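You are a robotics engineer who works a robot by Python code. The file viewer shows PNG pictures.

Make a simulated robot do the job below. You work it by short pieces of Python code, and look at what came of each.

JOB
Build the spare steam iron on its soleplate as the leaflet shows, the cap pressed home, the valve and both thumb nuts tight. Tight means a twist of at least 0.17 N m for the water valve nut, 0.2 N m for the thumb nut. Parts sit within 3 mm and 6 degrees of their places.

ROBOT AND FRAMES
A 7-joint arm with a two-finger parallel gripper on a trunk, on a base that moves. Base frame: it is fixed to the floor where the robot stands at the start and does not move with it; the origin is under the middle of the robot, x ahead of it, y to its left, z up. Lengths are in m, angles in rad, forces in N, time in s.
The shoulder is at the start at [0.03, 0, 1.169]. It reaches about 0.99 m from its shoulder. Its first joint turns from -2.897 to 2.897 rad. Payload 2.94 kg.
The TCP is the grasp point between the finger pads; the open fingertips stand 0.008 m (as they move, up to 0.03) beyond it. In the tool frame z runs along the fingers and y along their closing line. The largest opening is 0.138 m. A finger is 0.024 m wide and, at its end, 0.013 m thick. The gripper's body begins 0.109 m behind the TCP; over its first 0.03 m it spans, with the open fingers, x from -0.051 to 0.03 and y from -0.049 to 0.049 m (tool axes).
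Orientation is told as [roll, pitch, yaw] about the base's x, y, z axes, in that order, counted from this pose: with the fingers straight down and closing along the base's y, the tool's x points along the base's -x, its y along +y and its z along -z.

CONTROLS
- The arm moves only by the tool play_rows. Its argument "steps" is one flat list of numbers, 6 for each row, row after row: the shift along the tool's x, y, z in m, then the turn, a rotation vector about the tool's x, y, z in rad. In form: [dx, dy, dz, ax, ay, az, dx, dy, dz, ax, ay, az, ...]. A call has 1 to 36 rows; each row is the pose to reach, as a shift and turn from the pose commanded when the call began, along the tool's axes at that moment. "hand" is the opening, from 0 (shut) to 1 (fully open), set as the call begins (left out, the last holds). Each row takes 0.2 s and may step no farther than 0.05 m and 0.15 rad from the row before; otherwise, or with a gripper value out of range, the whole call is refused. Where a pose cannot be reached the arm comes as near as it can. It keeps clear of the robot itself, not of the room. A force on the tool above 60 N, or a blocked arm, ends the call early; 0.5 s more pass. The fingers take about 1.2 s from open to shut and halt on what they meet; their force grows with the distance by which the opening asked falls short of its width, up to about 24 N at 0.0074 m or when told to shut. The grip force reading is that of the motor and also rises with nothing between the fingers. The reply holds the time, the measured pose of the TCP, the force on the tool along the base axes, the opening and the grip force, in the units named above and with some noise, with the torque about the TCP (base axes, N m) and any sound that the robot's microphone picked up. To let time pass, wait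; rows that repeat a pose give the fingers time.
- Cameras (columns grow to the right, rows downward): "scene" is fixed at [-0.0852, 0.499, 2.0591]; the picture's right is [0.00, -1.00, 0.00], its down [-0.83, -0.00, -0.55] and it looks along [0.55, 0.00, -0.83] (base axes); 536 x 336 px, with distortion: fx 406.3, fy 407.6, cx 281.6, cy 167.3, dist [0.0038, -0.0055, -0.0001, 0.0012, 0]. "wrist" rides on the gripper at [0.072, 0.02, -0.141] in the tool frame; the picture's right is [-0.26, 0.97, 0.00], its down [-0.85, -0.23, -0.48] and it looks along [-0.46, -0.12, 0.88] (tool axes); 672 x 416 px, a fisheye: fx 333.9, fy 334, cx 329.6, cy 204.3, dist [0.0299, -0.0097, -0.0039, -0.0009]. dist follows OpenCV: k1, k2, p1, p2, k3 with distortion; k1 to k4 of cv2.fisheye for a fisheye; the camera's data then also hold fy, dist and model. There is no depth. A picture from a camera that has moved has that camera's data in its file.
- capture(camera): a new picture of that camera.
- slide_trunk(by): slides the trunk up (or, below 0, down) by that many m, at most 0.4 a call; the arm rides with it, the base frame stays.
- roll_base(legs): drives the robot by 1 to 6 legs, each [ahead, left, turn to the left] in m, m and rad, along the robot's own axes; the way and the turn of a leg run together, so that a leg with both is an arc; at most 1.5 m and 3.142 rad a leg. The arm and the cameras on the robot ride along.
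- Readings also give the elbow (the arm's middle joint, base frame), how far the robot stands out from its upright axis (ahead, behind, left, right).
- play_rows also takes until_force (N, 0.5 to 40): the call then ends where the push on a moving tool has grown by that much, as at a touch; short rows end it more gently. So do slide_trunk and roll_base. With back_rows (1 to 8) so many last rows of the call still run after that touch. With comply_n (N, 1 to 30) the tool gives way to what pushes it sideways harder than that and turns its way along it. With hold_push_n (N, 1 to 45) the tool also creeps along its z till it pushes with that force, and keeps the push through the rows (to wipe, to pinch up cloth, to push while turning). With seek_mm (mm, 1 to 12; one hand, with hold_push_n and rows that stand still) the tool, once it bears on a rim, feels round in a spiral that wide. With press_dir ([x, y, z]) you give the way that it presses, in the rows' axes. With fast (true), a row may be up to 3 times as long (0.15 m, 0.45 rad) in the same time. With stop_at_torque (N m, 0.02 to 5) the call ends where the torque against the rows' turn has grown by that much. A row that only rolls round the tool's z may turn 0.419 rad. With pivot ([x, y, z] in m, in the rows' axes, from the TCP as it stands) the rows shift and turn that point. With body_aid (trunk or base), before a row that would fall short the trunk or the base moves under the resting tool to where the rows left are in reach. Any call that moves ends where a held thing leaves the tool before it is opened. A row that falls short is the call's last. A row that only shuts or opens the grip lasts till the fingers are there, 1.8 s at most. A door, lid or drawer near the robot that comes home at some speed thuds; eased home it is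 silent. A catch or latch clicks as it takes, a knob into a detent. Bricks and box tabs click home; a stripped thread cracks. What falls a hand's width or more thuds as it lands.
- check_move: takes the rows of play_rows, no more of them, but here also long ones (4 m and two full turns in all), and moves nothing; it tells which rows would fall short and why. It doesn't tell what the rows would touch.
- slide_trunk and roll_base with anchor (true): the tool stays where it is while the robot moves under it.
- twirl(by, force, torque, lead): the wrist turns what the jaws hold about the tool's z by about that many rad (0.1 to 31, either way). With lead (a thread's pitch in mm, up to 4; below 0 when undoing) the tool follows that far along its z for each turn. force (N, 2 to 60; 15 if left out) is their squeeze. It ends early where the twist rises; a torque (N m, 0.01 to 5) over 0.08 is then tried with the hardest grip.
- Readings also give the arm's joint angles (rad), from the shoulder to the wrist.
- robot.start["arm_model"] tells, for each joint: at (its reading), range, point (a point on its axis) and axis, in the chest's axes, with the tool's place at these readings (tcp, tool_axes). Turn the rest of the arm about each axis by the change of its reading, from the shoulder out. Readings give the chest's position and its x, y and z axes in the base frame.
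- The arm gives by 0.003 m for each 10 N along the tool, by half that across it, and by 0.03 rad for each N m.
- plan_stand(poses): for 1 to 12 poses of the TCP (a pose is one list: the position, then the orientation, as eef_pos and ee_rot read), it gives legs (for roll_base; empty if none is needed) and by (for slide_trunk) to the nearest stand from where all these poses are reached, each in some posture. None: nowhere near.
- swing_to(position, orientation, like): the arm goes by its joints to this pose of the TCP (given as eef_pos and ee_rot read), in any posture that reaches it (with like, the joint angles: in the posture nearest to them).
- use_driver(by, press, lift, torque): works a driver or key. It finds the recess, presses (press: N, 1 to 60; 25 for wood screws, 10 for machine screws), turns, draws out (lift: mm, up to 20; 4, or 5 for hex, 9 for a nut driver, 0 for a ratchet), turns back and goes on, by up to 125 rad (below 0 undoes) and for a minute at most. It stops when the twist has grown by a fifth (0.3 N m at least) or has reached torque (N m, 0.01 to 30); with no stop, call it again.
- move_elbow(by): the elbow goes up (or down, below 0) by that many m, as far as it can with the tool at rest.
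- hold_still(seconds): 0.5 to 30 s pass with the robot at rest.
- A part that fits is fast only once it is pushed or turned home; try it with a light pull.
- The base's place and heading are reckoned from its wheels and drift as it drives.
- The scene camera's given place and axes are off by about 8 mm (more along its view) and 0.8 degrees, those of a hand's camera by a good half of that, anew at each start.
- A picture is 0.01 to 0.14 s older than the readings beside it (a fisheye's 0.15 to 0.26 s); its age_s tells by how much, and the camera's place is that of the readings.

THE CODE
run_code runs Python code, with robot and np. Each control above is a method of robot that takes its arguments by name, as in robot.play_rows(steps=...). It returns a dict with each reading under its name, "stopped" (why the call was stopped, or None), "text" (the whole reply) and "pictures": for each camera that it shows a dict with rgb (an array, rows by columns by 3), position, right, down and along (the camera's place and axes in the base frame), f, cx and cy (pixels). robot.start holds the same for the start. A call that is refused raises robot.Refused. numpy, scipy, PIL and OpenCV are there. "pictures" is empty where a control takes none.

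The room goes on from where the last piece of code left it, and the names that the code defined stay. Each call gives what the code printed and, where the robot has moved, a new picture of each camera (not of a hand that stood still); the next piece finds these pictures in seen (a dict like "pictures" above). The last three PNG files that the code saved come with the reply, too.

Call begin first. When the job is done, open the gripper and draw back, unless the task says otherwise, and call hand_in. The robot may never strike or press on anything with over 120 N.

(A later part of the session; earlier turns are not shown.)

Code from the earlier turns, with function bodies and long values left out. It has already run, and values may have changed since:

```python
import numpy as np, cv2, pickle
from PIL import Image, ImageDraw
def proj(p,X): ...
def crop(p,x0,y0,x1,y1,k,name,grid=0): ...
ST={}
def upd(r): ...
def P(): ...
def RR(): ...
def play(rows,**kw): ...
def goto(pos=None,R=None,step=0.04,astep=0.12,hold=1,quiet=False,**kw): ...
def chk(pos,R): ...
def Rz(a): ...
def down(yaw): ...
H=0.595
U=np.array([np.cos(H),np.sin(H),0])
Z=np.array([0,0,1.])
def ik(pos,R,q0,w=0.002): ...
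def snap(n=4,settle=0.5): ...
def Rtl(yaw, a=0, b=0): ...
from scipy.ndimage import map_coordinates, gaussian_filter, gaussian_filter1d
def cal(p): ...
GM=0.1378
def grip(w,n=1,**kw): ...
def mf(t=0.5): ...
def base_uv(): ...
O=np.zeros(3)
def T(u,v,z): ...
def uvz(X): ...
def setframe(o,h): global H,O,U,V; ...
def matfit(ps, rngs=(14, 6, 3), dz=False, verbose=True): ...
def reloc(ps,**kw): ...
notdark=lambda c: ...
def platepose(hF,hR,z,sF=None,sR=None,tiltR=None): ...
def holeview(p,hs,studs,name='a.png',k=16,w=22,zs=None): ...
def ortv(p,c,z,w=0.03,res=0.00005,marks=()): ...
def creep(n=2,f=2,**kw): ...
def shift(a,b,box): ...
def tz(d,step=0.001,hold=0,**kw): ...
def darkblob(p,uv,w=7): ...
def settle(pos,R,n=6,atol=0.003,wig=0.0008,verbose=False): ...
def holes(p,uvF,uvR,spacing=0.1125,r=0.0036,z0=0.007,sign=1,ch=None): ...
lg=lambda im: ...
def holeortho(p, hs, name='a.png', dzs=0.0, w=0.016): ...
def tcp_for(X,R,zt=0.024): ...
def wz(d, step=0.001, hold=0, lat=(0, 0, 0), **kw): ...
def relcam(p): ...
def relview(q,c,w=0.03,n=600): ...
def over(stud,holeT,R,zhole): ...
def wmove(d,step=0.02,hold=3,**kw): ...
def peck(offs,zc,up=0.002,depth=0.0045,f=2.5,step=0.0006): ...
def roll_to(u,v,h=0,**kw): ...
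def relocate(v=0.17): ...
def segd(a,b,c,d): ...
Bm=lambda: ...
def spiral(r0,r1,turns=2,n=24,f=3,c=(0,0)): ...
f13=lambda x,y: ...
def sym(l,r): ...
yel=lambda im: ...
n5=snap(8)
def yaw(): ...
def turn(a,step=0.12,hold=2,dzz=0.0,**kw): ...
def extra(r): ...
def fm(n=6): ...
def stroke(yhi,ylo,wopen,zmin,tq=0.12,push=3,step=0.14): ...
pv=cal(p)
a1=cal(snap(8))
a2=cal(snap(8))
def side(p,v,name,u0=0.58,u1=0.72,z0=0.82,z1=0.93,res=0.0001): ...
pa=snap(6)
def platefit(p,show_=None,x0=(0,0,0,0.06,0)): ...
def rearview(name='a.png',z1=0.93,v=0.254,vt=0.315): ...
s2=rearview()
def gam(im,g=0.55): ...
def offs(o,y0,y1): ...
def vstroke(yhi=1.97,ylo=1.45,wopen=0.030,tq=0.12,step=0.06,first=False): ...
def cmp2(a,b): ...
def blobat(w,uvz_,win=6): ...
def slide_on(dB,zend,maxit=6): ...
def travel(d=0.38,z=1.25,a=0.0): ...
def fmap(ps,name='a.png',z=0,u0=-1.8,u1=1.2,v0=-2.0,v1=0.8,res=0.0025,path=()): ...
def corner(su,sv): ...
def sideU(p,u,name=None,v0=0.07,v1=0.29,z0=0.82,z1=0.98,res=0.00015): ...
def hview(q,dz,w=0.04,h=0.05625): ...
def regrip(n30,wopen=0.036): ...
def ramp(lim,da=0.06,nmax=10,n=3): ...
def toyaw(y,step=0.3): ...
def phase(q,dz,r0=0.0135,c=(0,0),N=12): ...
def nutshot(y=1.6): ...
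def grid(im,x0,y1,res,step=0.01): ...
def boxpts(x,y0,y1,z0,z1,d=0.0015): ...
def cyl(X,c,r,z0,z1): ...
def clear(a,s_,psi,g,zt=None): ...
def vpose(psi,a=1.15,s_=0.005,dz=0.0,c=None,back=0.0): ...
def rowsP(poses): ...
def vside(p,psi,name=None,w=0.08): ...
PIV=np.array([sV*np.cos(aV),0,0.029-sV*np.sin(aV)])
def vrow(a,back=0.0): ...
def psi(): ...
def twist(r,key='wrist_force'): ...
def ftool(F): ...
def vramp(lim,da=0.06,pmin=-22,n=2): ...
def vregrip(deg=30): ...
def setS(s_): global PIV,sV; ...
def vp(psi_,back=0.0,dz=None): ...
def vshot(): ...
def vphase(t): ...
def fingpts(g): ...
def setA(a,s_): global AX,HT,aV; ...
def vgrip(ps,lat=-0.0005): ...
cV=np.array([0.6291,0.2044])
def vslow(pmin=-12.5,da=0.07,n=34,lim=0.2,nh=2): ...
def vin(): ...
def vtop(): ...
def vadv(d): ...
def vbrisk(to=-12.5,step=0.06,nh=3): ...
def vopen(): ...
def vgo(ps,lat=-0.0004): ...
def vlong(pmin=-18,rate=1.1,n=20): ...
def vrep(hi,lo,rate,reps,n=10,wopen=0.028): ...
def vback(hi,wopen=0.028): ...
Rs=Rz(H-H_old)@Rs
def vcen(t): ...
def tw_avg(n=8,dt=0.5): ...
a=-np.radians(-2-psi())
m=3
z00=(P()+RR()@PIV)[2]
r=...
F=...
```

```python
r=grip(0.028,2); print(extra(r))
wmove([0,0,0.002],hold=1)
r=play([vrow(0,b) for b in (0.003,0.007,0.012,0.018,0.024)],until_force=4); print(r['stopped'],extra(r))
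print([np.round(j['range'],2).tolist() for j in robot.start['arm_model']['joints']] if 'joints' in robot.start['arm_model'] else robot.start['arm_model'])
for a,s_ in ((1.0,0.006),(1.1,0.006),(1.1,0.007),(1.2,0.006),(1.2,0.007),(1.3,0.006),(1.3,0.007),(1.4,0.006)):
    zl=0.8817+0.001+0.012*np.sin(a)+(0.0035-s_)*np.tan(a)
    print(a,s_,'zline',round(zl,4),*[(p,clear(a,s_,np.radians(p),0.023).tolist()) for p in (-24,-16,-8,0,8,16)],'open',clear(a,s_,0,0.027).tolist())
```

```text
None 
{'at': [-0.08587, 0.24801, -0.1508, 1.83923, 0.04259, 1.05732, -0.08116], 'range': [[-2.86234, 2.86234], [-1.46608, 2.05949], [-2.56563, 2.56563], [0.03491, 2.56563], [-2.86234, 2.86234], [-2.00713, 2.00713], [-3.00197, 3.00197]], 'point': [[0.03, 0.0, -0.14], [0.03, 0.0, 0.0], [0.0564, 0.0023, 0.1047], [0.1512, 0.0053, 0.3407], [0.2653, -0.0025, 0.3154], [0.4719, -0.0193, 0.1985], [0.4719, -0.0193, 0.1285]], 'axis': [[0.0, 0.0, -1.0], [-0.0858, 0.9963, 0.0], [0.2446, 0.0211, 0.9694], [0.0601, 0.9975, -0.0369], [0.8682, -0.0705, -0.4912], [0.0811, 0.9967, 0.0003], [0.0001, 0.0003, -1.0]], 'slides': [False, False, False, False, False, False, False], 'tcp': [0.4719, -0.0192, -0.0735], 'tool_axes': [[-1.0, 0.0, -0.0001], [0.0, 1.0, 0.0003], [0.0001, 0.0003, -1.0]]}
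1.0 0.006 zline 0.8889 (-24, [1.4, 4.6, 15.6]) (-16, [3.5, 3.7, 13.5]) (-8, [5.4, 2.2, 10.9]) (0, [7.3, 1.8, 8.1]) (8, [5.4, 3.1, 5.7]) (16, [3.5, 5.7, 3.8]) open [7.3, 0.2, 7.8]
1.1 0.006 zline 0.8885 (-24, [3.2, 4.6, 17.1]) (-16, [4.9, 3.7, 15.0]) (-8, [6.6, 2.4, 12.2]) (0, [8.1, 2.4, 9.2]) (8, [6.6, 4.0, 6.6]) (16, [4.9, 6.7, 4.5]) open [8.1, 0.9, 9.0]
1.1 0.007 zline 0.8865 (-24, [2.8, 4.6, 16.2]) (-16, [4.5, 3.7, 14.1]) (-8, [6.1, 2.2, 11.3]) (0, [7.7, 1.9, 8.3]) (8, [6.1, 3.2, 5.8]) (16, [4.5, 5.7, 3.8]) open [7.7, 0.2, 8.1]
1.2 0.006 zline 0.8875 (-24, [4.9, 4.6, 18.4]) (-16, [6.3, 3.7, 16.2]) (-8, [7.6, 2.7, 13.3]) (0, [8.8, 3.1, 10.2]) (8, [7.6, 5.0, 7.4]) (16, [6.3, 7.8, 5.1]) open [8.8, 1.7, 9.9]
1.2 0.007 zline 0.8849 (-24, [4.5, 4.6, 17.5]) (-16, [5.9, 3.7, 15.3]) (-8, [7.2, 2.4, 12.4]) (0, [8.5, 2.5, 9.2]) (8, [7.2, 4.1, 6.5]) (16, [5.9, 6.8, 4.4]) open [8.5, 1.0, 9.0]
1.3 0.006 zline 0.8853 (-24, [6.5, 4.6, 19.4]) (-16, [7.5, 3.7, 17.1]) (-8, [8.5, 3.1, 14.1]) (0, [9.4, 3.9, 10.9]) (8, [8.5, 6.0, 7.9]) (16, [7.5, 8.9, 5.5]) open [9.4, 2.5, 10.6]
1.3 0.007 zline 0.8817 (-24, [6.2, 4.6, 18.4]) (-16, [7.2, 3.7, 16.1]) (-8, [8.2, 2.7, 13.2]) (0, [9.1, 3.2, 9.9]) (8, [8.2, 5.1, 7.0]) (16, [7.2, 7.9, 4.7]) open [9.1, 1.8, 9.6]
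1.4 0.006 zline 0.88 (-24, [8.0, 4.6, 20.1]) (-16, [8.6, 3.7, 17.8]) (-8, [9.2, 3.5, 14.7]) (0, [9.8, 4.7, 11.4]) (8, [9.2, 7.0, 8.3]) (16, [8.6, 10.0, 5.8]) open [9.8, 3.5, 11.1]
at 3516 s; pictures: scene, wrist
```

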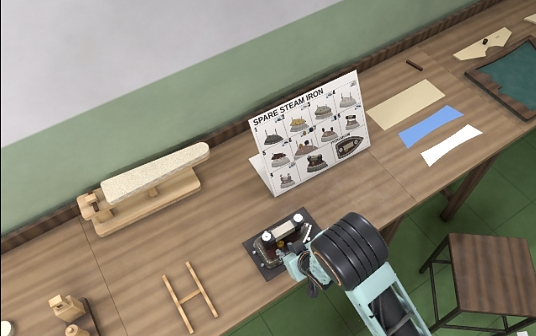

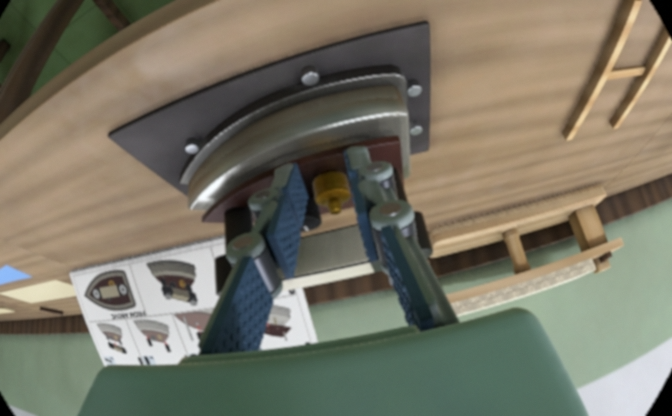

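```python
b=base_uv(); q0=np.array([0.0,0.6,0,2.3,0,-1.0,0]); print(b, ST['joint angles'])
for a in (1.15,1.3):
  for ub in (-0.2,-0.12,-0.05,0.0,0.07):
    for dzt in (0,-0.15,-0.3):
        out=[]
        for ps in (16,0,-16):
            p,R=vpose(np.radians(ps),a,0.007,0.001,cV); q_,e=ik(p-U*(ub-b[0])-Z*dzt,R,q0); out.append((np.round(q_[[1,3,4,5]],2).tolist(),round(float(e),3)))
        print(a,ub,dzt,out)
```

```text
[0.0715 0.2053 0.0497] [-0.164, 0.696, -0.215, 2.347, -0.124, -0.532, 0.262]
1.15 -0.2 0 [([1.22, 1.42, -0.6, -0.72], 0.0), ([1.2, 1.49, -0.0, -0.7], 0.0), ([1.22, 1.42, 0.59, -0.71], 0.0)]
1.15 -0.2 -0.15 [([0.89, 1.58, -0.74, -0.54], 0.0), ([0.86, 1.64, -0.01, -0.51], 0.0), ([0.89, 1.58, 0.72, -0.52], 0.0)]
1.15 -0.2 -0.3 [([0.63, 1.55, -1.2, -0.43], 0.0), ([0.59, 1.61, -0.01, -0.22], 0.0), ([0.63, 1.55, 1.2, -0.39], 0.0)]
1.15 -0.12 0 [([1.12, 1.74, -0.51, -0.92], 0.0), ([1.11, 1.8, -0.0, -0.92], 0.0), ([1.12, 1.74, 0.51, -0.91], 0.0)]
1.15 -0.12 -0.15 [([0.75, 1.89, -0.63, -0.71], 0.0), ([0.73, 1.95, -0.01, -0.69], 0.0), ([0.75, 1.89, 0.62, -0.7], 0.0)]
1.15 -0.12 -0.3 [([0.45, 1.87, -0.98, -0.46], 0.0), ([0.41, 1.92, -0.02, -0.34], 0.0), ([0.45, 1.87, 0.95, -0.43], 0.0)]
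1.15 -0.05 0 [([1.07, 1.98, -0.48, -1.09], 0.0), ([1.06, 2.03, -0.0, -1.1], 0.0), ([1.07, 1.98, 0.48, -1.08], 0.0)]
1.15 -0.05 -0.15 [([0.65, 2.14, -0.59, -0.85], 0.0), ([0.63, 2.19, -0.01, -0.83], 0.0), ([0.65, 2.14, 0.57, -0.84], 0.0)]
1.15 -0.05 -0.3 [([0.3, 2.11, -0.9, -0.56], 0.0), ([0.26, 2.16, -0.02, -0.43], 0.0), ([0.3, 2.11, 0.88, -0.54], 0.0)]
1.15 0.0 0 [([1.05, 2.13, -0.47, -1.22], 0.0), ([1.05, 2.18, -0.0, -1.24], 0.0), ([1.05, 2.13, 0.47, -1.21], 0.0)]
1.15 0.0 -0.15 [([0.6, 2.3, -0.58, -0.95], 0.0), ([0.58, 2.35, -0.01, -0.94], 0.0), ([0.59, 2.3, 0.56, -0.94], 0.0)]
1.15 0.0 -0.3 [([0.19, 2.26, -0.88, -0.61], 0.0), ([0.15, 2.32, -0.01, -0.48], 0.0), ([0.19, 2.27, 0.87, -0.6], 0.0)]
1.15 0.07 0 [([1.06, 2.32, -0.48, -1.41], 0.0), ([1.07, 2.37, -0.0, -1.45], 0.0), ([1.06, 2.32, 0.48, -1.39], 0.0)]
1.15 0.07 -0.15 [([0.53, 2.51, -0.58, -1.09], 0.0), ([0.52, 2.57, -0.01, -1.09], 0.001), ([0.53, 2.51, 0.57, -1.08], 0.0)]
1.15 0.07 -0.3 [([0.03, 2.47, -0.9, -0.66], 0.0), ([-0.02, 2.53, -0.01, -0.52], 0.0), ([0.03, 2.47, 0.88, -0.65], 0.0)]
1.3 -0.2 0 [([1.31, 1.41, -0.5, -0.94], 0.0), ([1.28, 1.48, -0.0, -0.92], 0.0), ([1.31, 1.41, 0.51, -0.93], 0.0)]
1.3 -0.2 -0.15 [([0.95, 1.61, -0.6, -0.8], 0.0), ([0.92, 1.68, -0.01, -0.76], 0.0), ([0.95, 1.61, 0.59, -0.78], 0.0)]
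1.3 -0.2 -0.3 [([0.66, 1.63, -0.81, -0.56], 0.0), ([0.62, 1.7, -0.01, -0.49], 0.0), ([0.66, 1.64, 0.79, -0.54], 0.0)]
1.3 -0.12 0 [([1.22, 1.72, -0.46, -1.15], 0.0), ([1.2, 1.78, 0.0, -1.14], 0.0), ([1.22, 1.72, 0.47, -1.14], 0.0)]
1.3 -0.12 -0.15 [([0.83, 1.92, -0.54, -0.97], 0.0), ([0.81, 1.98, -0.0, -0.95], 0.0), ([0.83, 1.92, 0.54, -0.96], 0.0)]
1.3 -0.12 -0.3 [([0.49, 1.94, -0.72, -0.7], 0.0), ([0.46, 2.01, -0.01, -0.62], 0.0), ([0.49, 1.94, 0.7, -0.68], 0.0)]
1.3 -0.05 0 [([1.18, 1.95, -0.45, -1.32], 0.0), ([1.17, 2.01, 0.0, -1.34], 0.0), ([1.18, 1.95, 0.46, -1.31], 0.0)]
1.3 -0.05 -0.15 [([0.75, 2.16, -0.53, -1.12], 0.0), ([0.74, 2.22, -0.0, -1.11], 0.0), ([0.75, 2.16, 0.52, -1.1], 0.0)]
1.3 -0.05 -0.3 [([0.36, 2.18, -0.69, -0.8], 0.0), ([0.32, 2.24, -0.01, -0.72], 0.0), ([0.36, 2.18, 0.68, -0.79], 0.0)]
1.3 0.0 0 [([1.18, 2.09, -0.46, -1.45], 0.0), ([1.18, 2.15, 0.0, -1.48], 0.0), ([1.17, 2.09, 0.47, -1.44], 0.0)]
1.3 0.0 -0.15 [([0.71, 2.31, -0.53, -1.23], 0.0), ([0.7, 2.37, -0.0, -1.23], 0.0), ([0.71, 2.31, 0.53, -1.21], 0.0)]
1.3 0.0 -0.3 [([0.26, 2.34, -0.69, -0.86], 0.0), ([0.22, 2.4, -0.01, -0.78], 0.0), ([0.26, 2.34, 0.68, -0.85], 0.0)]
1.3 0.07 0 [([1.21, 2.27, -0.48, -1.65], 0.0), ([1.22, 2.32, 0.0, -1.7], 0.0), ([1.2, 2.27, 0.49, -1.63], 0.0)]
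1.3 0.07 -0.15 [([0.69, 2.51, -0.56, -1.39], 0.0), ([0.69, 2.57, -0.0, -1.41], 0.004), ([0.68, 2.51, 0.56, -1.37], 0.0)]
1.3 0.07 -0.3 [([0.13, 2.54, -0.73, -0.93], 0.0), ([0.08, 2.57, -0.01, -0.79], 0.014), ([0.13, 2.55, 0.71, -0.93], 0.0)]
at 3516 s; pictures: none, as the robot has not moved
```

```python
goto(T(0.565,0.205,0.97),Rtl(H,0.4),step=0.015,quiet=True)
goto(T(0.60,0.2,1.08),Rtl(H,0.15),quiet=True)
grip(GM)
roll_to(-0.03,0.205,base_uv()[2])
ps=[]
for u_,v_,z_,a_ in ((0.60,0.16,1.07,0.1),(0.64,0.2,1.05,0.1)):
    r=goto(T(u_,v_,z_),Rtl(H,a_),astep=0.14,quiet=True); ps.append(cal(snap(6)))
H_old=H; matfit(ps,dz=True); reloc(ps); Rs=Rz(H-H_old)@Rs; print(base_uv(),H, ST['joint angles'])
goto(T(0.54,0.205,1.03),Rtl(H,0.6),quiet=True)
grip(0.028,3)
setA(1.28,0.007); dzV=0.0012
p,R=vp(0,0.06,0.004); print(chk(p+Z*0.04,R))
goto(p+Z*0.04,R,step=0.02,quiet=True); print(chk(*vp(0)), ST['joint angles'])
goto(*vp(0,0.03,0.003),step=0.008,until_force=3,quiet=True)
p,R=vp(0,0.02); goto(p,R,step=0.004,until_force=3,quiet=True); settle(p,R,4)
s=snap(12); im=vside(cal(s),np.radians(psi()),'a.png')
```

```text
dt 1.4 [-0.0296  0.2065  0.0527] None [0.56, 0.283, 0.288, 0.283]
mat: du,dv mm [ 0.1  -1.19] dth 0.0024 dz 0.33 n [60 56 30 57] rms 0.59
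mat: du,dv mm [ 0.16 -1.21] dth 0.0023 dz 0.0 n [60 56 30 57] rms 0.57
[-0.0303  0.2092  0.0505] 0.4805347486580371 [0.209, 0.824, 0.265, 1.218, -0.229, 1.028, 0.124]
every row is in reach
every row is in reach [-0.236, 1.08, -0.271, 2.316, 0.079, -1.492, 0.264]
settled; rot err [0.3 2.4 0.3] res [-0.15 -0.8  -0.2 ]
at 3538 s; pictures: scene, wrist, a.png
```

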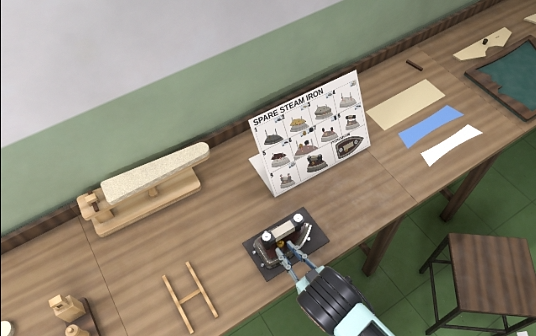

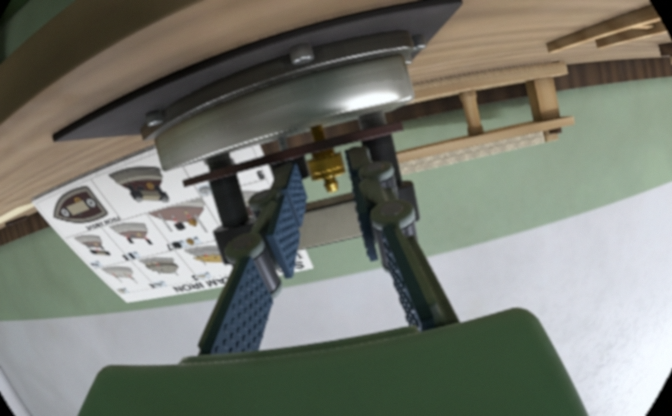

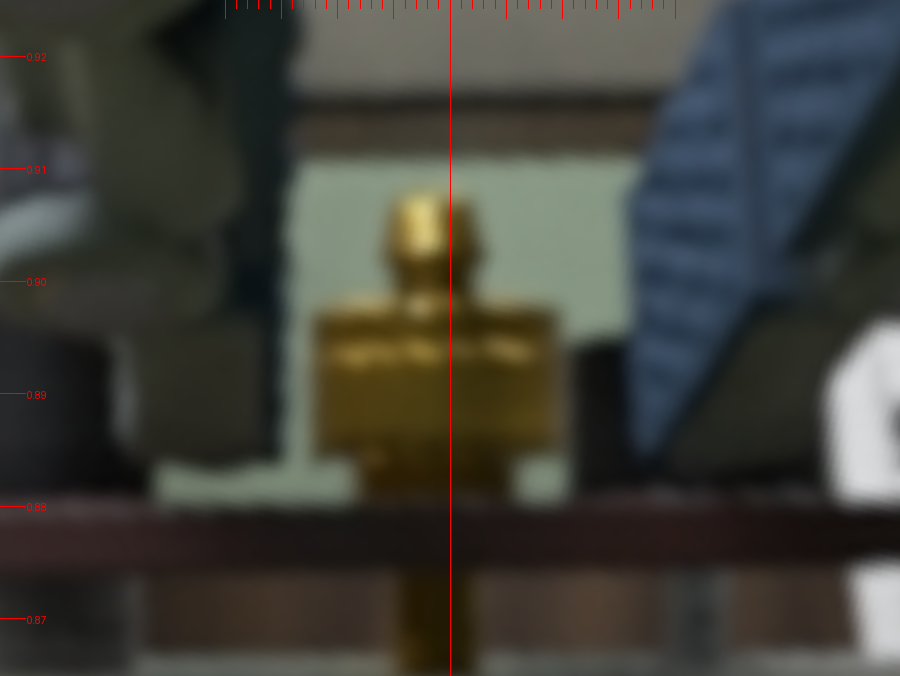

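```python
ok=vadv(0.02); print(ok)
def vto(ps_,wopen=0.027):
    F=mf(0.5)
    if np.linalg.norm(F)>2: play([list(np.r_[RR().T@F/12000,0,0,0])])
    r=grip(wopen,2); e=extra(r); a=-np.radians(ps_-psi()); m=max(2,int(np.ceil(abs(a)/0.04)))
    r=play([vrow(a*(j+1)/m) for j in range(m)]+[vrow(a)],until_force=4); e+=extra(r)
    if r['stopped'] or 'heard' in e: print('vto',r['stopped'],e,psi(),ftool(np.array(r['wrist_force']))); return False
    r=grip(0.0,4); e=extra(r); F=mf(0.5)
    print('psi',round(psi(),1),'gap',ST['finger_gap'],'F',ftool(F),np.round(uvz(P()+RR()@PIV),4),e)
    if np.linalg.norm(F)>2: play([list(np.r_[RR().T@F/12000,0,0,0])])
    return not e
if ok:
    for ps_ in (5,10,15,20):
        if not vto(ps_): break
s=snap(8); im=vside(cal(s),np.radians(psi()),'a.png')
```

```text
grip [0.6289 0.2046 0.8936] 0.1 0.0229  [0.4 1.3 0.2] 0.032
True
psi 4.7 gap 0.0227 F [ 0.4  1.9 -0. ] [0.6294 0.2058 0.8945] 
psi 10.0 gap 0.0227 F [-0.1  0.5 -0.1] [0.6295 0.2047 0.8938] 
psi 15.6 gap 0.0229 F [ 0.3 -0.9 -0.1] [0.6286 0.2055 0.8949] 
psi 19.7 gap 0.023 F [ 0.3 -0.   0.1] [0.6278 0.2052 0.8942]
at 3560 s; pictures: scene, wrist, a.png
```

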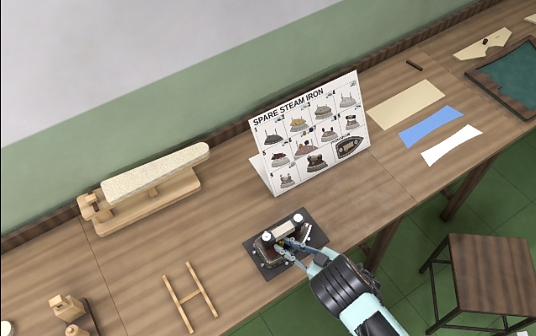

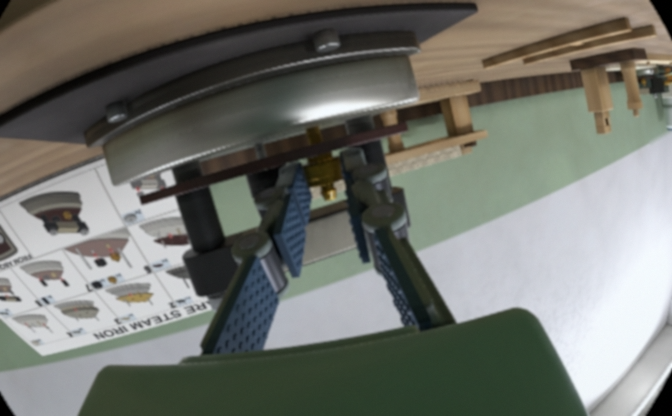

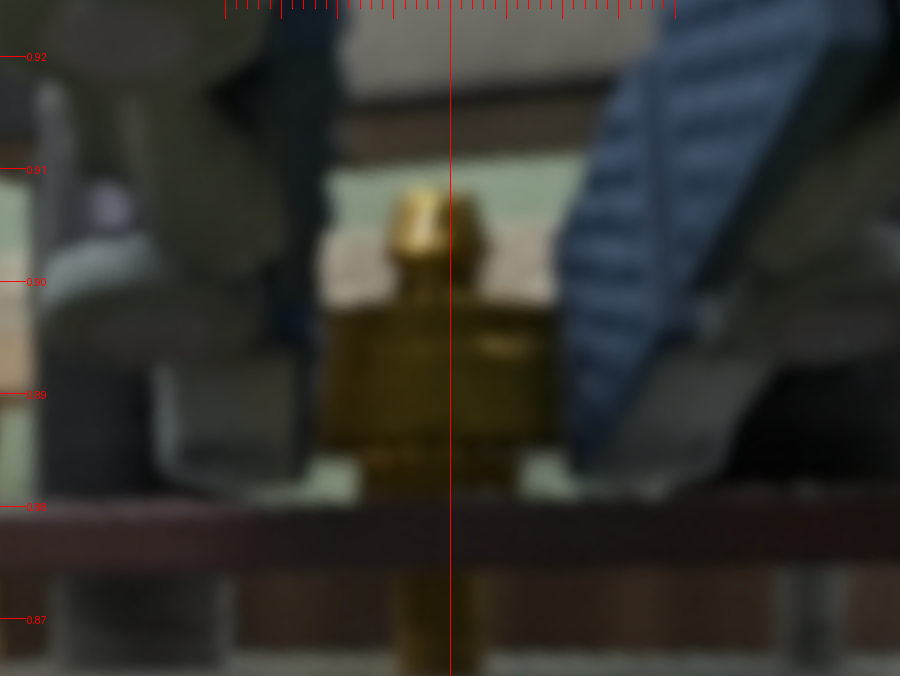

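```python
for ps_ in (24,12.5,7.5,2.5,-4,-8,-12,-16,-20,-24):
    if not vto(ps_,0.0265): break
print(ST['joint angles'])
```

```text
psi 23.9 gap 0.023 F [ 0.3  1.1 -0.2] [0.6298 0.2054 0.8932] 
psi 12.8 gap 0.0225 F [0.5 0.4 0.3] [0.6294 0.2048 0.8942] 
psi 7.4 gap 0.0228 F [0.5 0.5 0. ] [0.6279 0.2036 0.8941] 
psi 2.7 gap 0.0227 F [ 0.5  0.6 -0. ] [0.6296 0.2057 0.8944] 
psi -4.1 gap 0.0226 F [0.2 0.9 0.6] [0.6282 0.2052 0.8936] 
psi -8.2 gap 0.0228 F [-0.7  1.1 -0.3] [0.6283 0.2048 0.8933] 
psi -11.6 gap 0.0228 F [ 0.4 -0.5  0. ] [0.6296 0.2045 0.8941] 
psi -16.4 gap 0.0228 F [-0.1 -0.8 -0. ] [0.6283 0.2044 0.8934] 
psi -19.6 gap 0.0228 F [ 0.4 -0.1  0.2] [0.6281 0.2045 0.8941] 
psi -24.1 gap 0.023 F [0.4 0.2 0.1] [0.6293 0.2056 0.8934] 
[-0.325, 1.178, -0.082, 1.941, 0.75, -1.213, 0.044]
at 3600 s; pictures: scene, wrist
```

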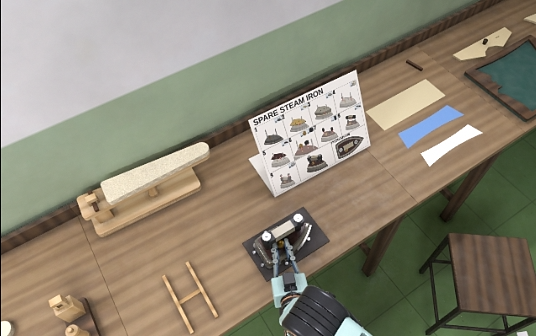

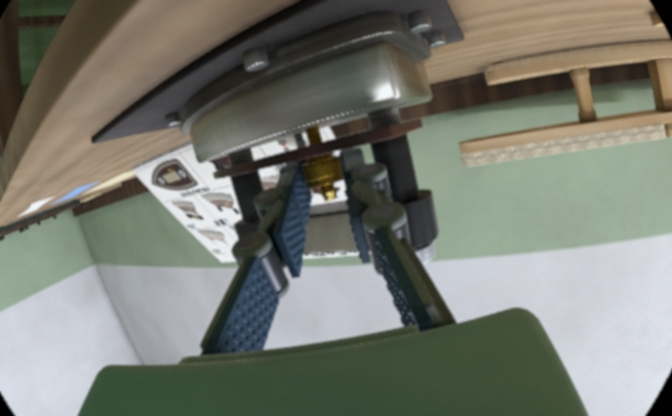

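```python
LOG=[]
def vfine(pmin,step=0.5,n=2,lim=0.30):
    while psi()>pmin:
        F=np.array(LOG[-1][2]) if LOG else np.zeros(3)
        c=RR().T@F/15000*(np.linalg.norm(F)>2)
        r=play([list(np.array(vrow(np.radians(step)))+np.r_[c,0,0,0])]); e=extra(r)
        a=[upd(robot.hold_still(seconds=0.5)) for i in range(n)]; e+=''.join(extra(x) for x in a)
        Fm=np.mean([x['mean force'] for x in a],0); M=np.mean([x['moment'] for x in a],0); t_=M+np.cross(-RR()@PIV,Fm)
        LOG.append((float(psi()),float(t_[2]),Fm,ST['finger_gap'],ST['time']))
        if r['stopped'] or 'heard' in e or np.linalg.norm(Fm)>12 or t_[2]>lim: print('stop',r['stopped'],e,Fm,t_); return True
    return False
def plotlog(L,name='a.png'):
    W,Hh=1200,500; I=Image.new('RGB',(W,Hh),'white'); d=ImageDraw.Draw(I); n=len(L)
    Y=lambda t:Hh-60-t*1300
    for t in np.arange(0,0.31,0.05): d.line([0,Y(t),W,Y(t)],fill=(220,220,220)); d.text((2,Y(t)),'%.2f'%t,fill='black')
    d.line([0,Y(0.17),W,Y(0.17)],fill=(255,150,150))
    X=lambda i:40+i*(W-60)/max(n-1,1)
    d.line([(X(i),Y(l[1])) for i,l in enumerate(L)],fill='blue',width=2)
    for i,l in enumerate(L):
        d.ellipse([X(i)-2,Y(l[1])-2,X(i)+2,Y(l[1])+2],fill='blue')
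        if i%max(1,n//25)==0: d.text((X(i),Hh-20),'%.0f'%l[0],fill='black')
    d.line([(X(i),Y(np.linalg.norm(l[2])/100)) for i,l in enumerate(L)],fill='green')
    I.save(name)
if vto(24,0.0265):
    print(tw_avg(4))
    vfine(0)
    plotlog(LOG); print(ST['joint angles'])
```

```text
psi 23.8 gap 0.0228 F [ 0.3  0.2 -0.1] [0.6295 0.2043 0.8931] 
(0.021, array([-0.1,  0.3, -0.1]), array([ 0.1, -1.5,  2.1]), '')
[-0.211, 1.192, -0.255, 2.061, 0.094, -1.347, 0.253]
at 3678 s; pictures: scene, wrist, a.png
```

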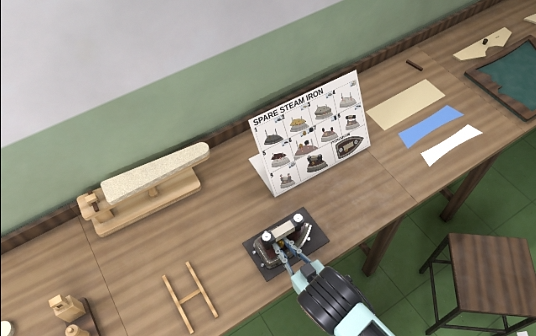

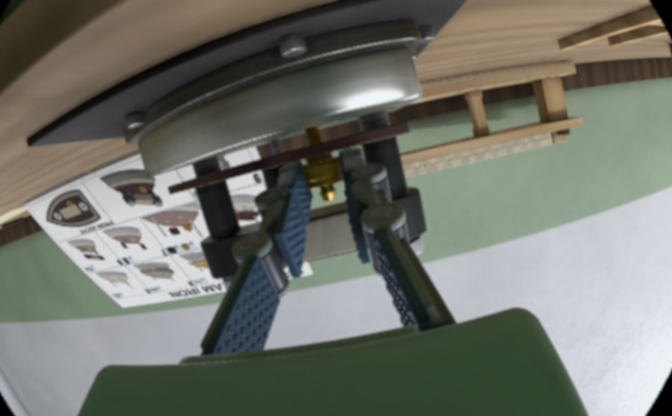

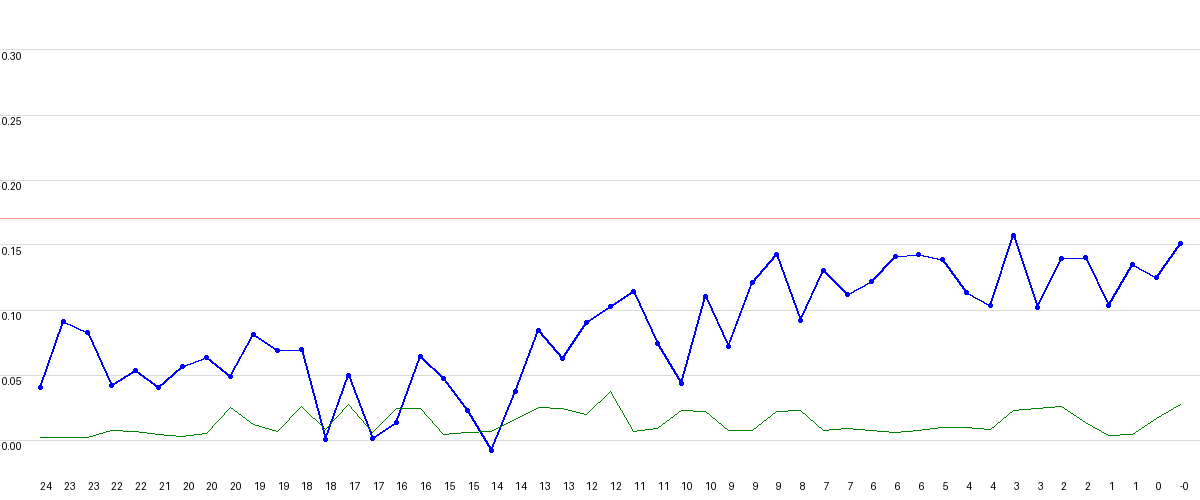

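```python
vfine(-24)
plotlog(LOG); print(ST['joint angles'])
```

```text
[-0.323, 1.173, -0.082, 1.937, 0.754, -1.204, 0.031]
at 3746 s; pictures: scene, wrist, a.png
```

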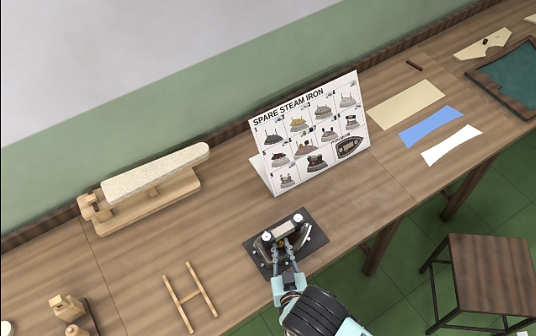

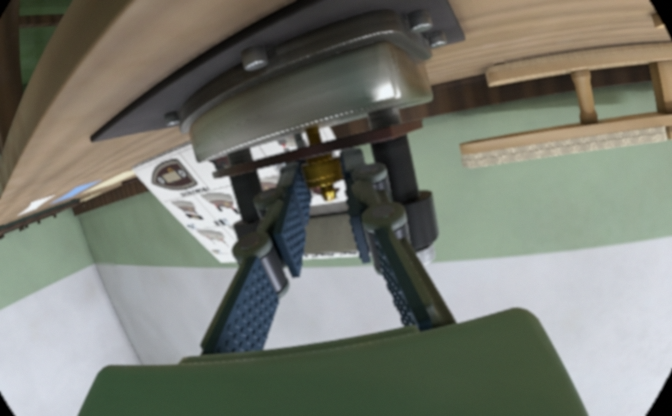

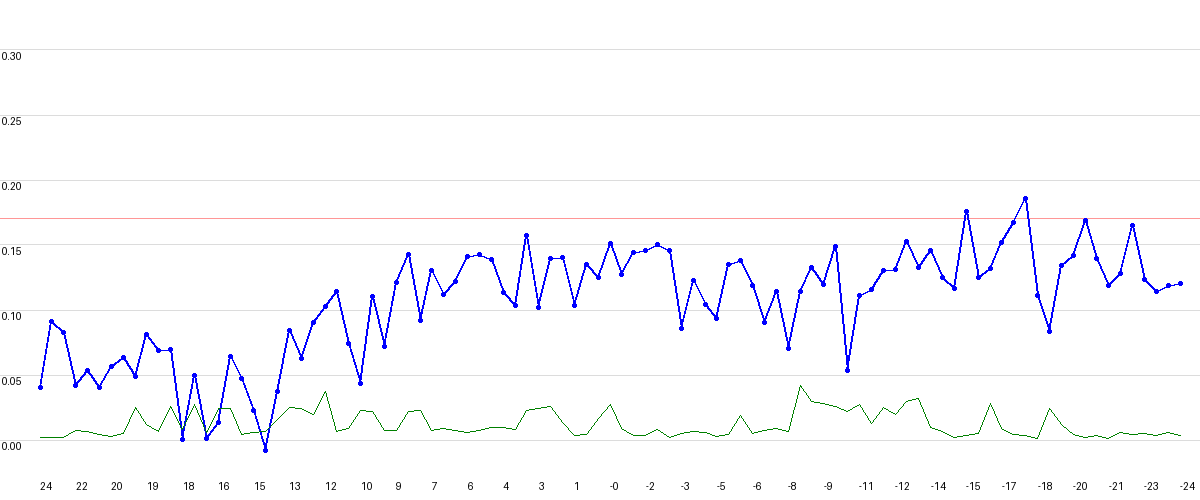

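```python
def vrun(pmin,rate=2.0,n=5,lim=0.30):
    while psi()>pmin+0.3:
        d=min(np.radians(rate*0.2*n),np.radians(psi()-pmin)); m=max(2,int(round(np.degrees(d)/rate/0.2)))
        F=np.array(ST.get('mean force',ST['wrist_force'])); c=RR().T@F/15000*(np.linalg.norm(F)>2.5)
        r=play([list(np.array(vrow(d*(j+1)/m))+np.r_[c*(j+1)/m,0,0,0]) for j in range(m)]); e=extra(r)
        a=[r,upd(robot.hold_still(seconds=0.5))]; e+=extra(a[1])
        Fm=np.array(a[1]['mean force']); M=np.mean([x['moment'] for x in a],0); t_=M+np.cross(-RR()@PIV,Fm)
        LOG.append((float(psi()),float(t_[2]),Fm,ST['finger_gap'],ST['time']))
        if r['stopped'] or 'heard' in e or np.linalg.norm(Fm)>12 or t_[2]>lim: print('stop',r['stopped'],e,Fm,t_); return True
    return False
LOG=[]
if vto(22,0.0265):
    vrun(-24)
    plotlog(LOG); print(ST['joint angles'], [l[3] for l in LOG])
```

```text
psi 22.0 gap 0.023 F [-0.2  2.3 -0. ] [0.6296 0.2046 0.8949] 
[-0.332, 1.171, -0.094, 1.941, 0.752, -1.197, 0.038] [0.023, 0.023, 0.023, 0.023, 0.023, 0.023, 0.023, 0.023, 0.023, 0.0224, 0.0224, 0.0224, 0.0224, 0.0226, 0.0226, 0.0226, 0.0226, 0.0226, 0.0226, 0.0226, 0.0226, 0.0226, 0.0226]
at 3794 s; pictures: scene, wrist, a.png
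```

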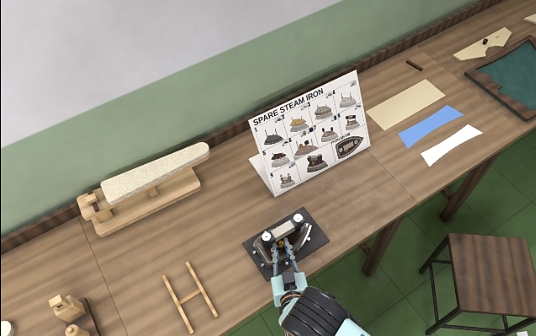

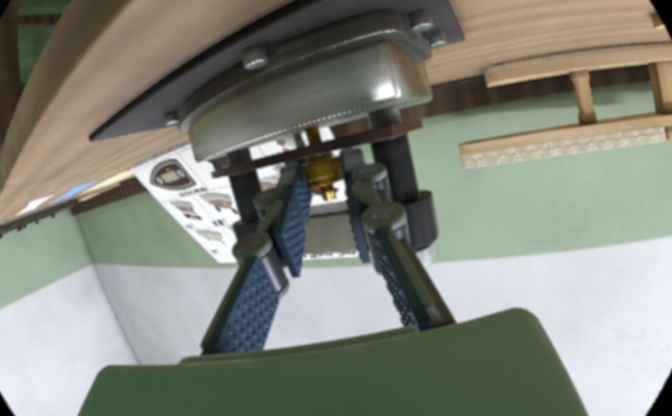

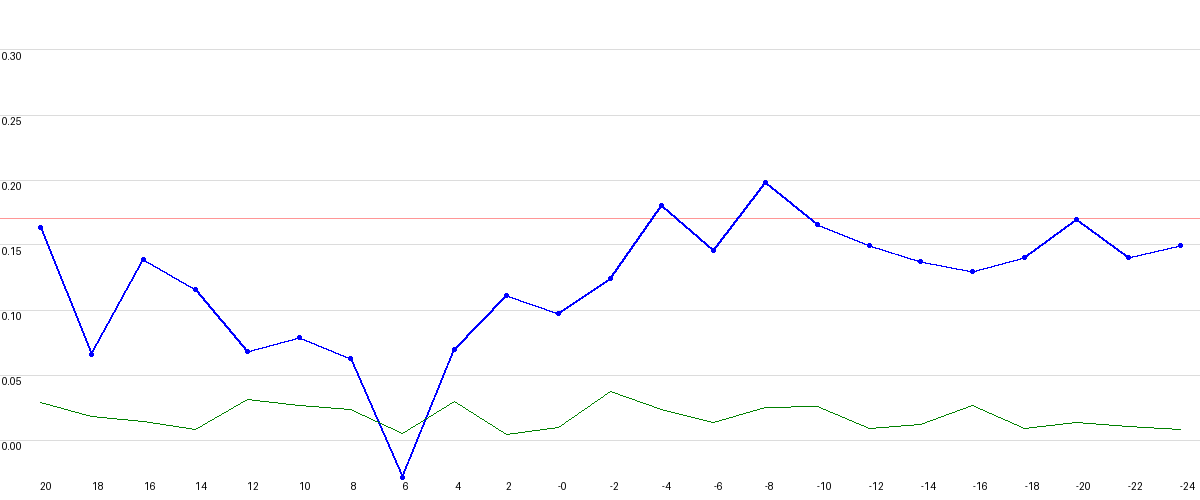

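```python
LOG=[]
if vto(24,0.0265):
    vrun(-21,rate=3.0,n=5)
    plotlog(LOG); print(ST['joint angles'], [l[3] for l in LOG])
```

```text
psi 24.0 gap 0.0227 F [ 0.3  2.7 -0.2] [0.6305 0.2053 0.8923] 
[-0.316, 1.166, -0.11, 1.972, 0.663, -1.211, 0.072] [0.0227, 0.0227, 0.0227, 0.0227, 0.0227, 0.0227, 0.0227, 0.0227, 0.0224, 0.0224, 0.0224, 0.0227, 0.0227, 0.0221, 0.0229]
at 3828 s; pictures: scene, wrist, a.png
```

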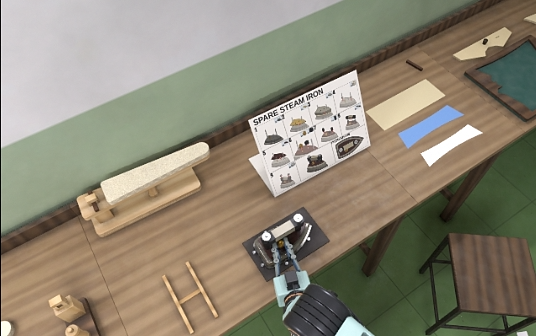

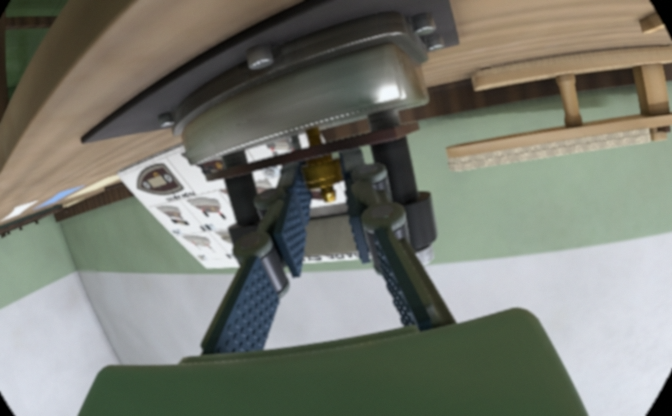

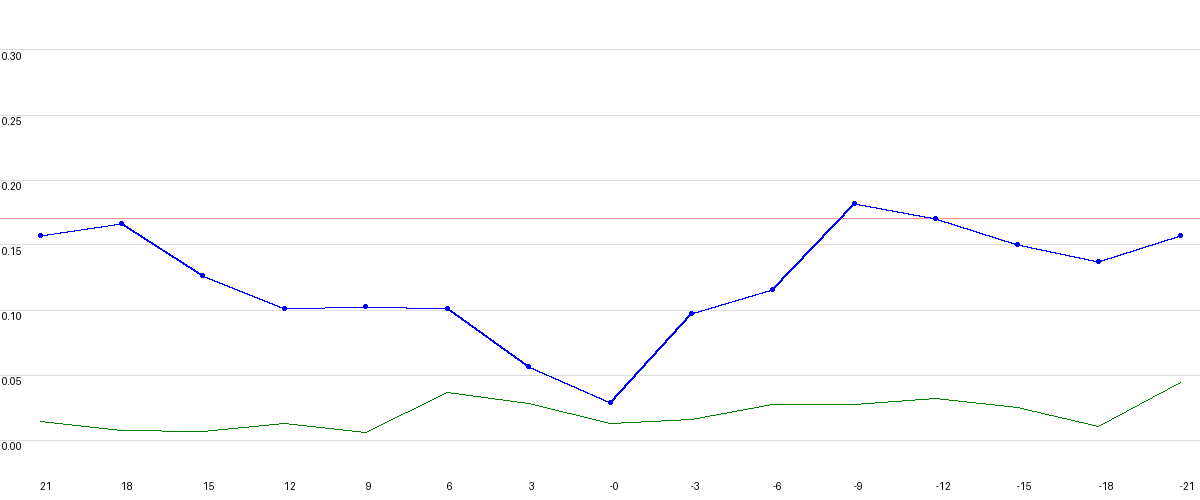

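```python
STK=[LOG]
def vfull(hi=24,lo=-22,rate=3.0,n=4):
    global LOG
    LOG=[]
    if not vto(hi,0.0265): return True
    bad=vrun(lo,rate=rate,n=n); STK.append(LOG)
    L=np.array([l[:2] for l in LOG]); sm=gaussian_filter1d(L[:,1],0.8,mode='nearest')
    print('  dip at %.1f (%.3f); top %.3f at %.1f; mean %.3f'%(L[sm.argmin(),0],sm.min(),sm.max(),L[sm.argmax(),0],L[:,1].mean()), np.round(ST['joint angles'],1).tolist())
    return bad
def plotstk(S,name='a.png'):
    W=1000; hh=170; I=Image.new('RGB',(W,hh*len(S)),'white'); d=ImageDraw.Draw(I)
    for k,L in enumerate(S):
        Y=lambda t:hh*(k+1)-15-t*550; X=lambda p:W/2-p*18
        for t in (0,0.1,0.2): d.line([0,Y(t),W,Y(t)],fill=(200,200,200)); d.text((2,Y(t)),'%.1f'%t,fill='black')
        d.line([0,Y(0.17),W,Y(0.17)],fill=(255,150,150))
        for p in range(-25,26,5): d.line([X(p),hh*k,X(p),hh*(k+1)],fill=(235,235,235)); d.text((X(p),hh*(k+1)-12),str(p),fill='black')
        d.line([(X(l[0]),Y(l[1])) for l in L],fill='blue',width=2)
        d.line([(X(l[0]),Y((l[3]-0.022)*100)) for l in L],fill='green')
    I.save(name)
for k in range(4):
    if vfull(): break
plotstk(STK)
```

```text
psi 23.9 gap 0.0232 F [ 0.3  3.2 -0.2] [0.6297 0.2057 0.8932] 
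  dip at -0.0 (0.009); top 0.172 at -16.9; mean 0.111 [-0.3, 1.2, -0.1, 2.0, 0.7, -1.2, 0.0]
psi 23.7 gap 0.0224 F [ 0.1  2.4 -0.3] [0.6291 0.2061 0.8924] 
  dip at -5.1 (0.080); top 0.188 at 21.9; mean 0.122 [-0.3, 1.2, -0.1, 2.0, 0.7, -1.2, 0.1]
psi 24.1 gap 0.0226 F [-0.8  3.5  0.4] [0.631  0.2069 0.8943] 
  dip at -9.5 (0.086); top 0.178 at -22.1; mean 0.134 [-0.3, 1.2, -0.1, 2.0, 0.7, -1.2, 0.1]
psi 24.2 gap 0.0227 F [0.3 2.6 0.2] [0.6313 0.2064 0.8937] 
  dip at -12.0 (0.073); top 0.181 at -21.8; mean 0.127 [-0.3, 1.2, -0.1, 2.0, 0.7, -1.2, 0.1]
at 3982 s; pictures: scene, wrist, a.png
```

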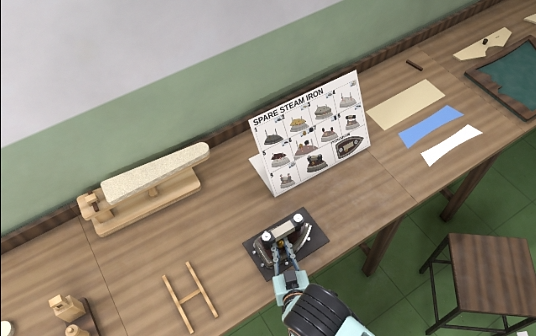

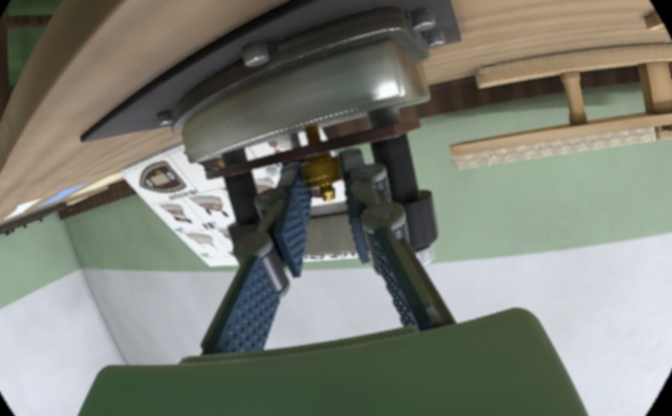

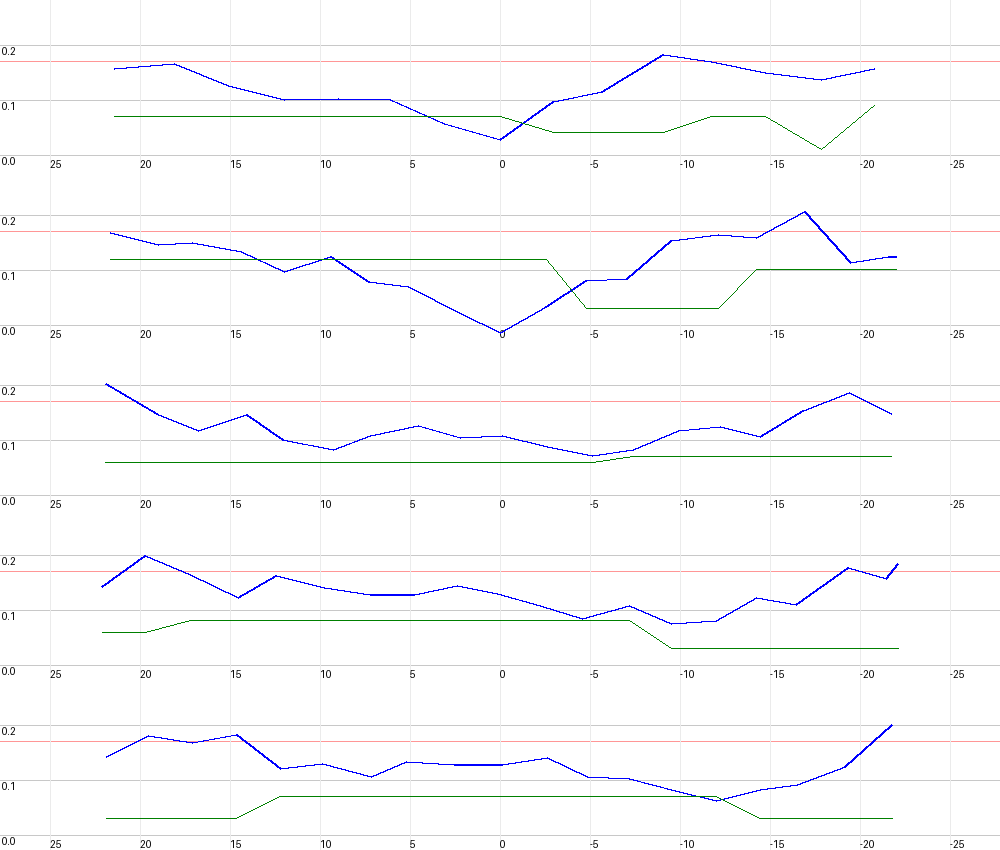

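```python
Osave,Hsave=O.copy(),H
try:
    Hold=0.5872849
    # camera a1 was at TCP (0.66,0.18,1.01), yaw H
    Rt_=down(Hold); tcp=a1['position']-Rt_@np.array([0.072,0.02,-0.141])
    Uo=np.array([np.cos(Hold),np.sin(Hold),0]); Vo=np.array([-np.sin(Hold),np.cos(Hold),0])
    Oo=tcp-0.66*Uo-0.18*Vo; Oo[2]=0
    setframe(Oo,Hold); reloc([a1,a2])
    for nm_,q_ in (('n5',cal(n5)),('pv',pv),('a1',a1),('a2',a2),('pa',cal(pa)),('pb0',cal(pb0)),('pb1',cal(pb1)),('pb2',cal(pb2))):
        print(nm_,end=' '); 
        try: platefit(q_)
        except Exception as e: print('err',e)
    side(s2,0.254,'b.png')
    c=proj(a2,T(0.64,0.19,0.88))[0].astype(int); crop(a2,c[0]-130,max(0,c[1]-80),c[0]+130,max(0,c[1]-80)+160,5,'a.png')
finally:
    setframe(Osave,Hsave)
print(O,H,psi(),uvz(P()+RR()@PIV))
```

```text
mat: du,dv mm [ 5.11 -1.58] dth 0.0024 dz 0.0 n [59 60 31 56] rms 0.18
n5 plate du,dv,dz mm [4.5 2.6 3.8] lean deg -15.6 yaw -1.1 n 82 rms 0.21
pv plate du,dv,dz mm [-0.8 -1.6  5.1] lean deg 2.5 yaw 0.5 n 56 rms 0.33
a1 plate du,dv,dz mm [-0.1  0.4 -2.2] lean deg 6.8 yaw -0.3 n 108 rms 0.36
a2 plate du,dv,dz mm [-5.1 -1.   6.1] lean deg 3.2 yaw 0.6 n 76 rms 0.41
pa plate du,dv,dz mm [ 0.  -0.9  5.6] lean deg 1.4 yaw -0.0 n 63 rms 0.54
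pb0 plate du,dv,dz mm [-0.7 -1.6  4. ] lean deg -1.1 yaw 0.1 n 60 rms 0.48
pb1 plate du,dv,dz mm [-0.2 -1.   2. ] lean deg -2.6 yaw 0.1 n 61 rms 0.51
pb2 plate du,dv,dz mm [ 0.9 -0.5  2.5] lean deg -3.0 yaw -0.0 n 64 rms 0.49
[0.067 0.001 0.   ] 0.4805347486580371 -21.812214539851 [0.6336 0.2047 0.8935]
at 3982 s; pictures: b.png, a.png
```

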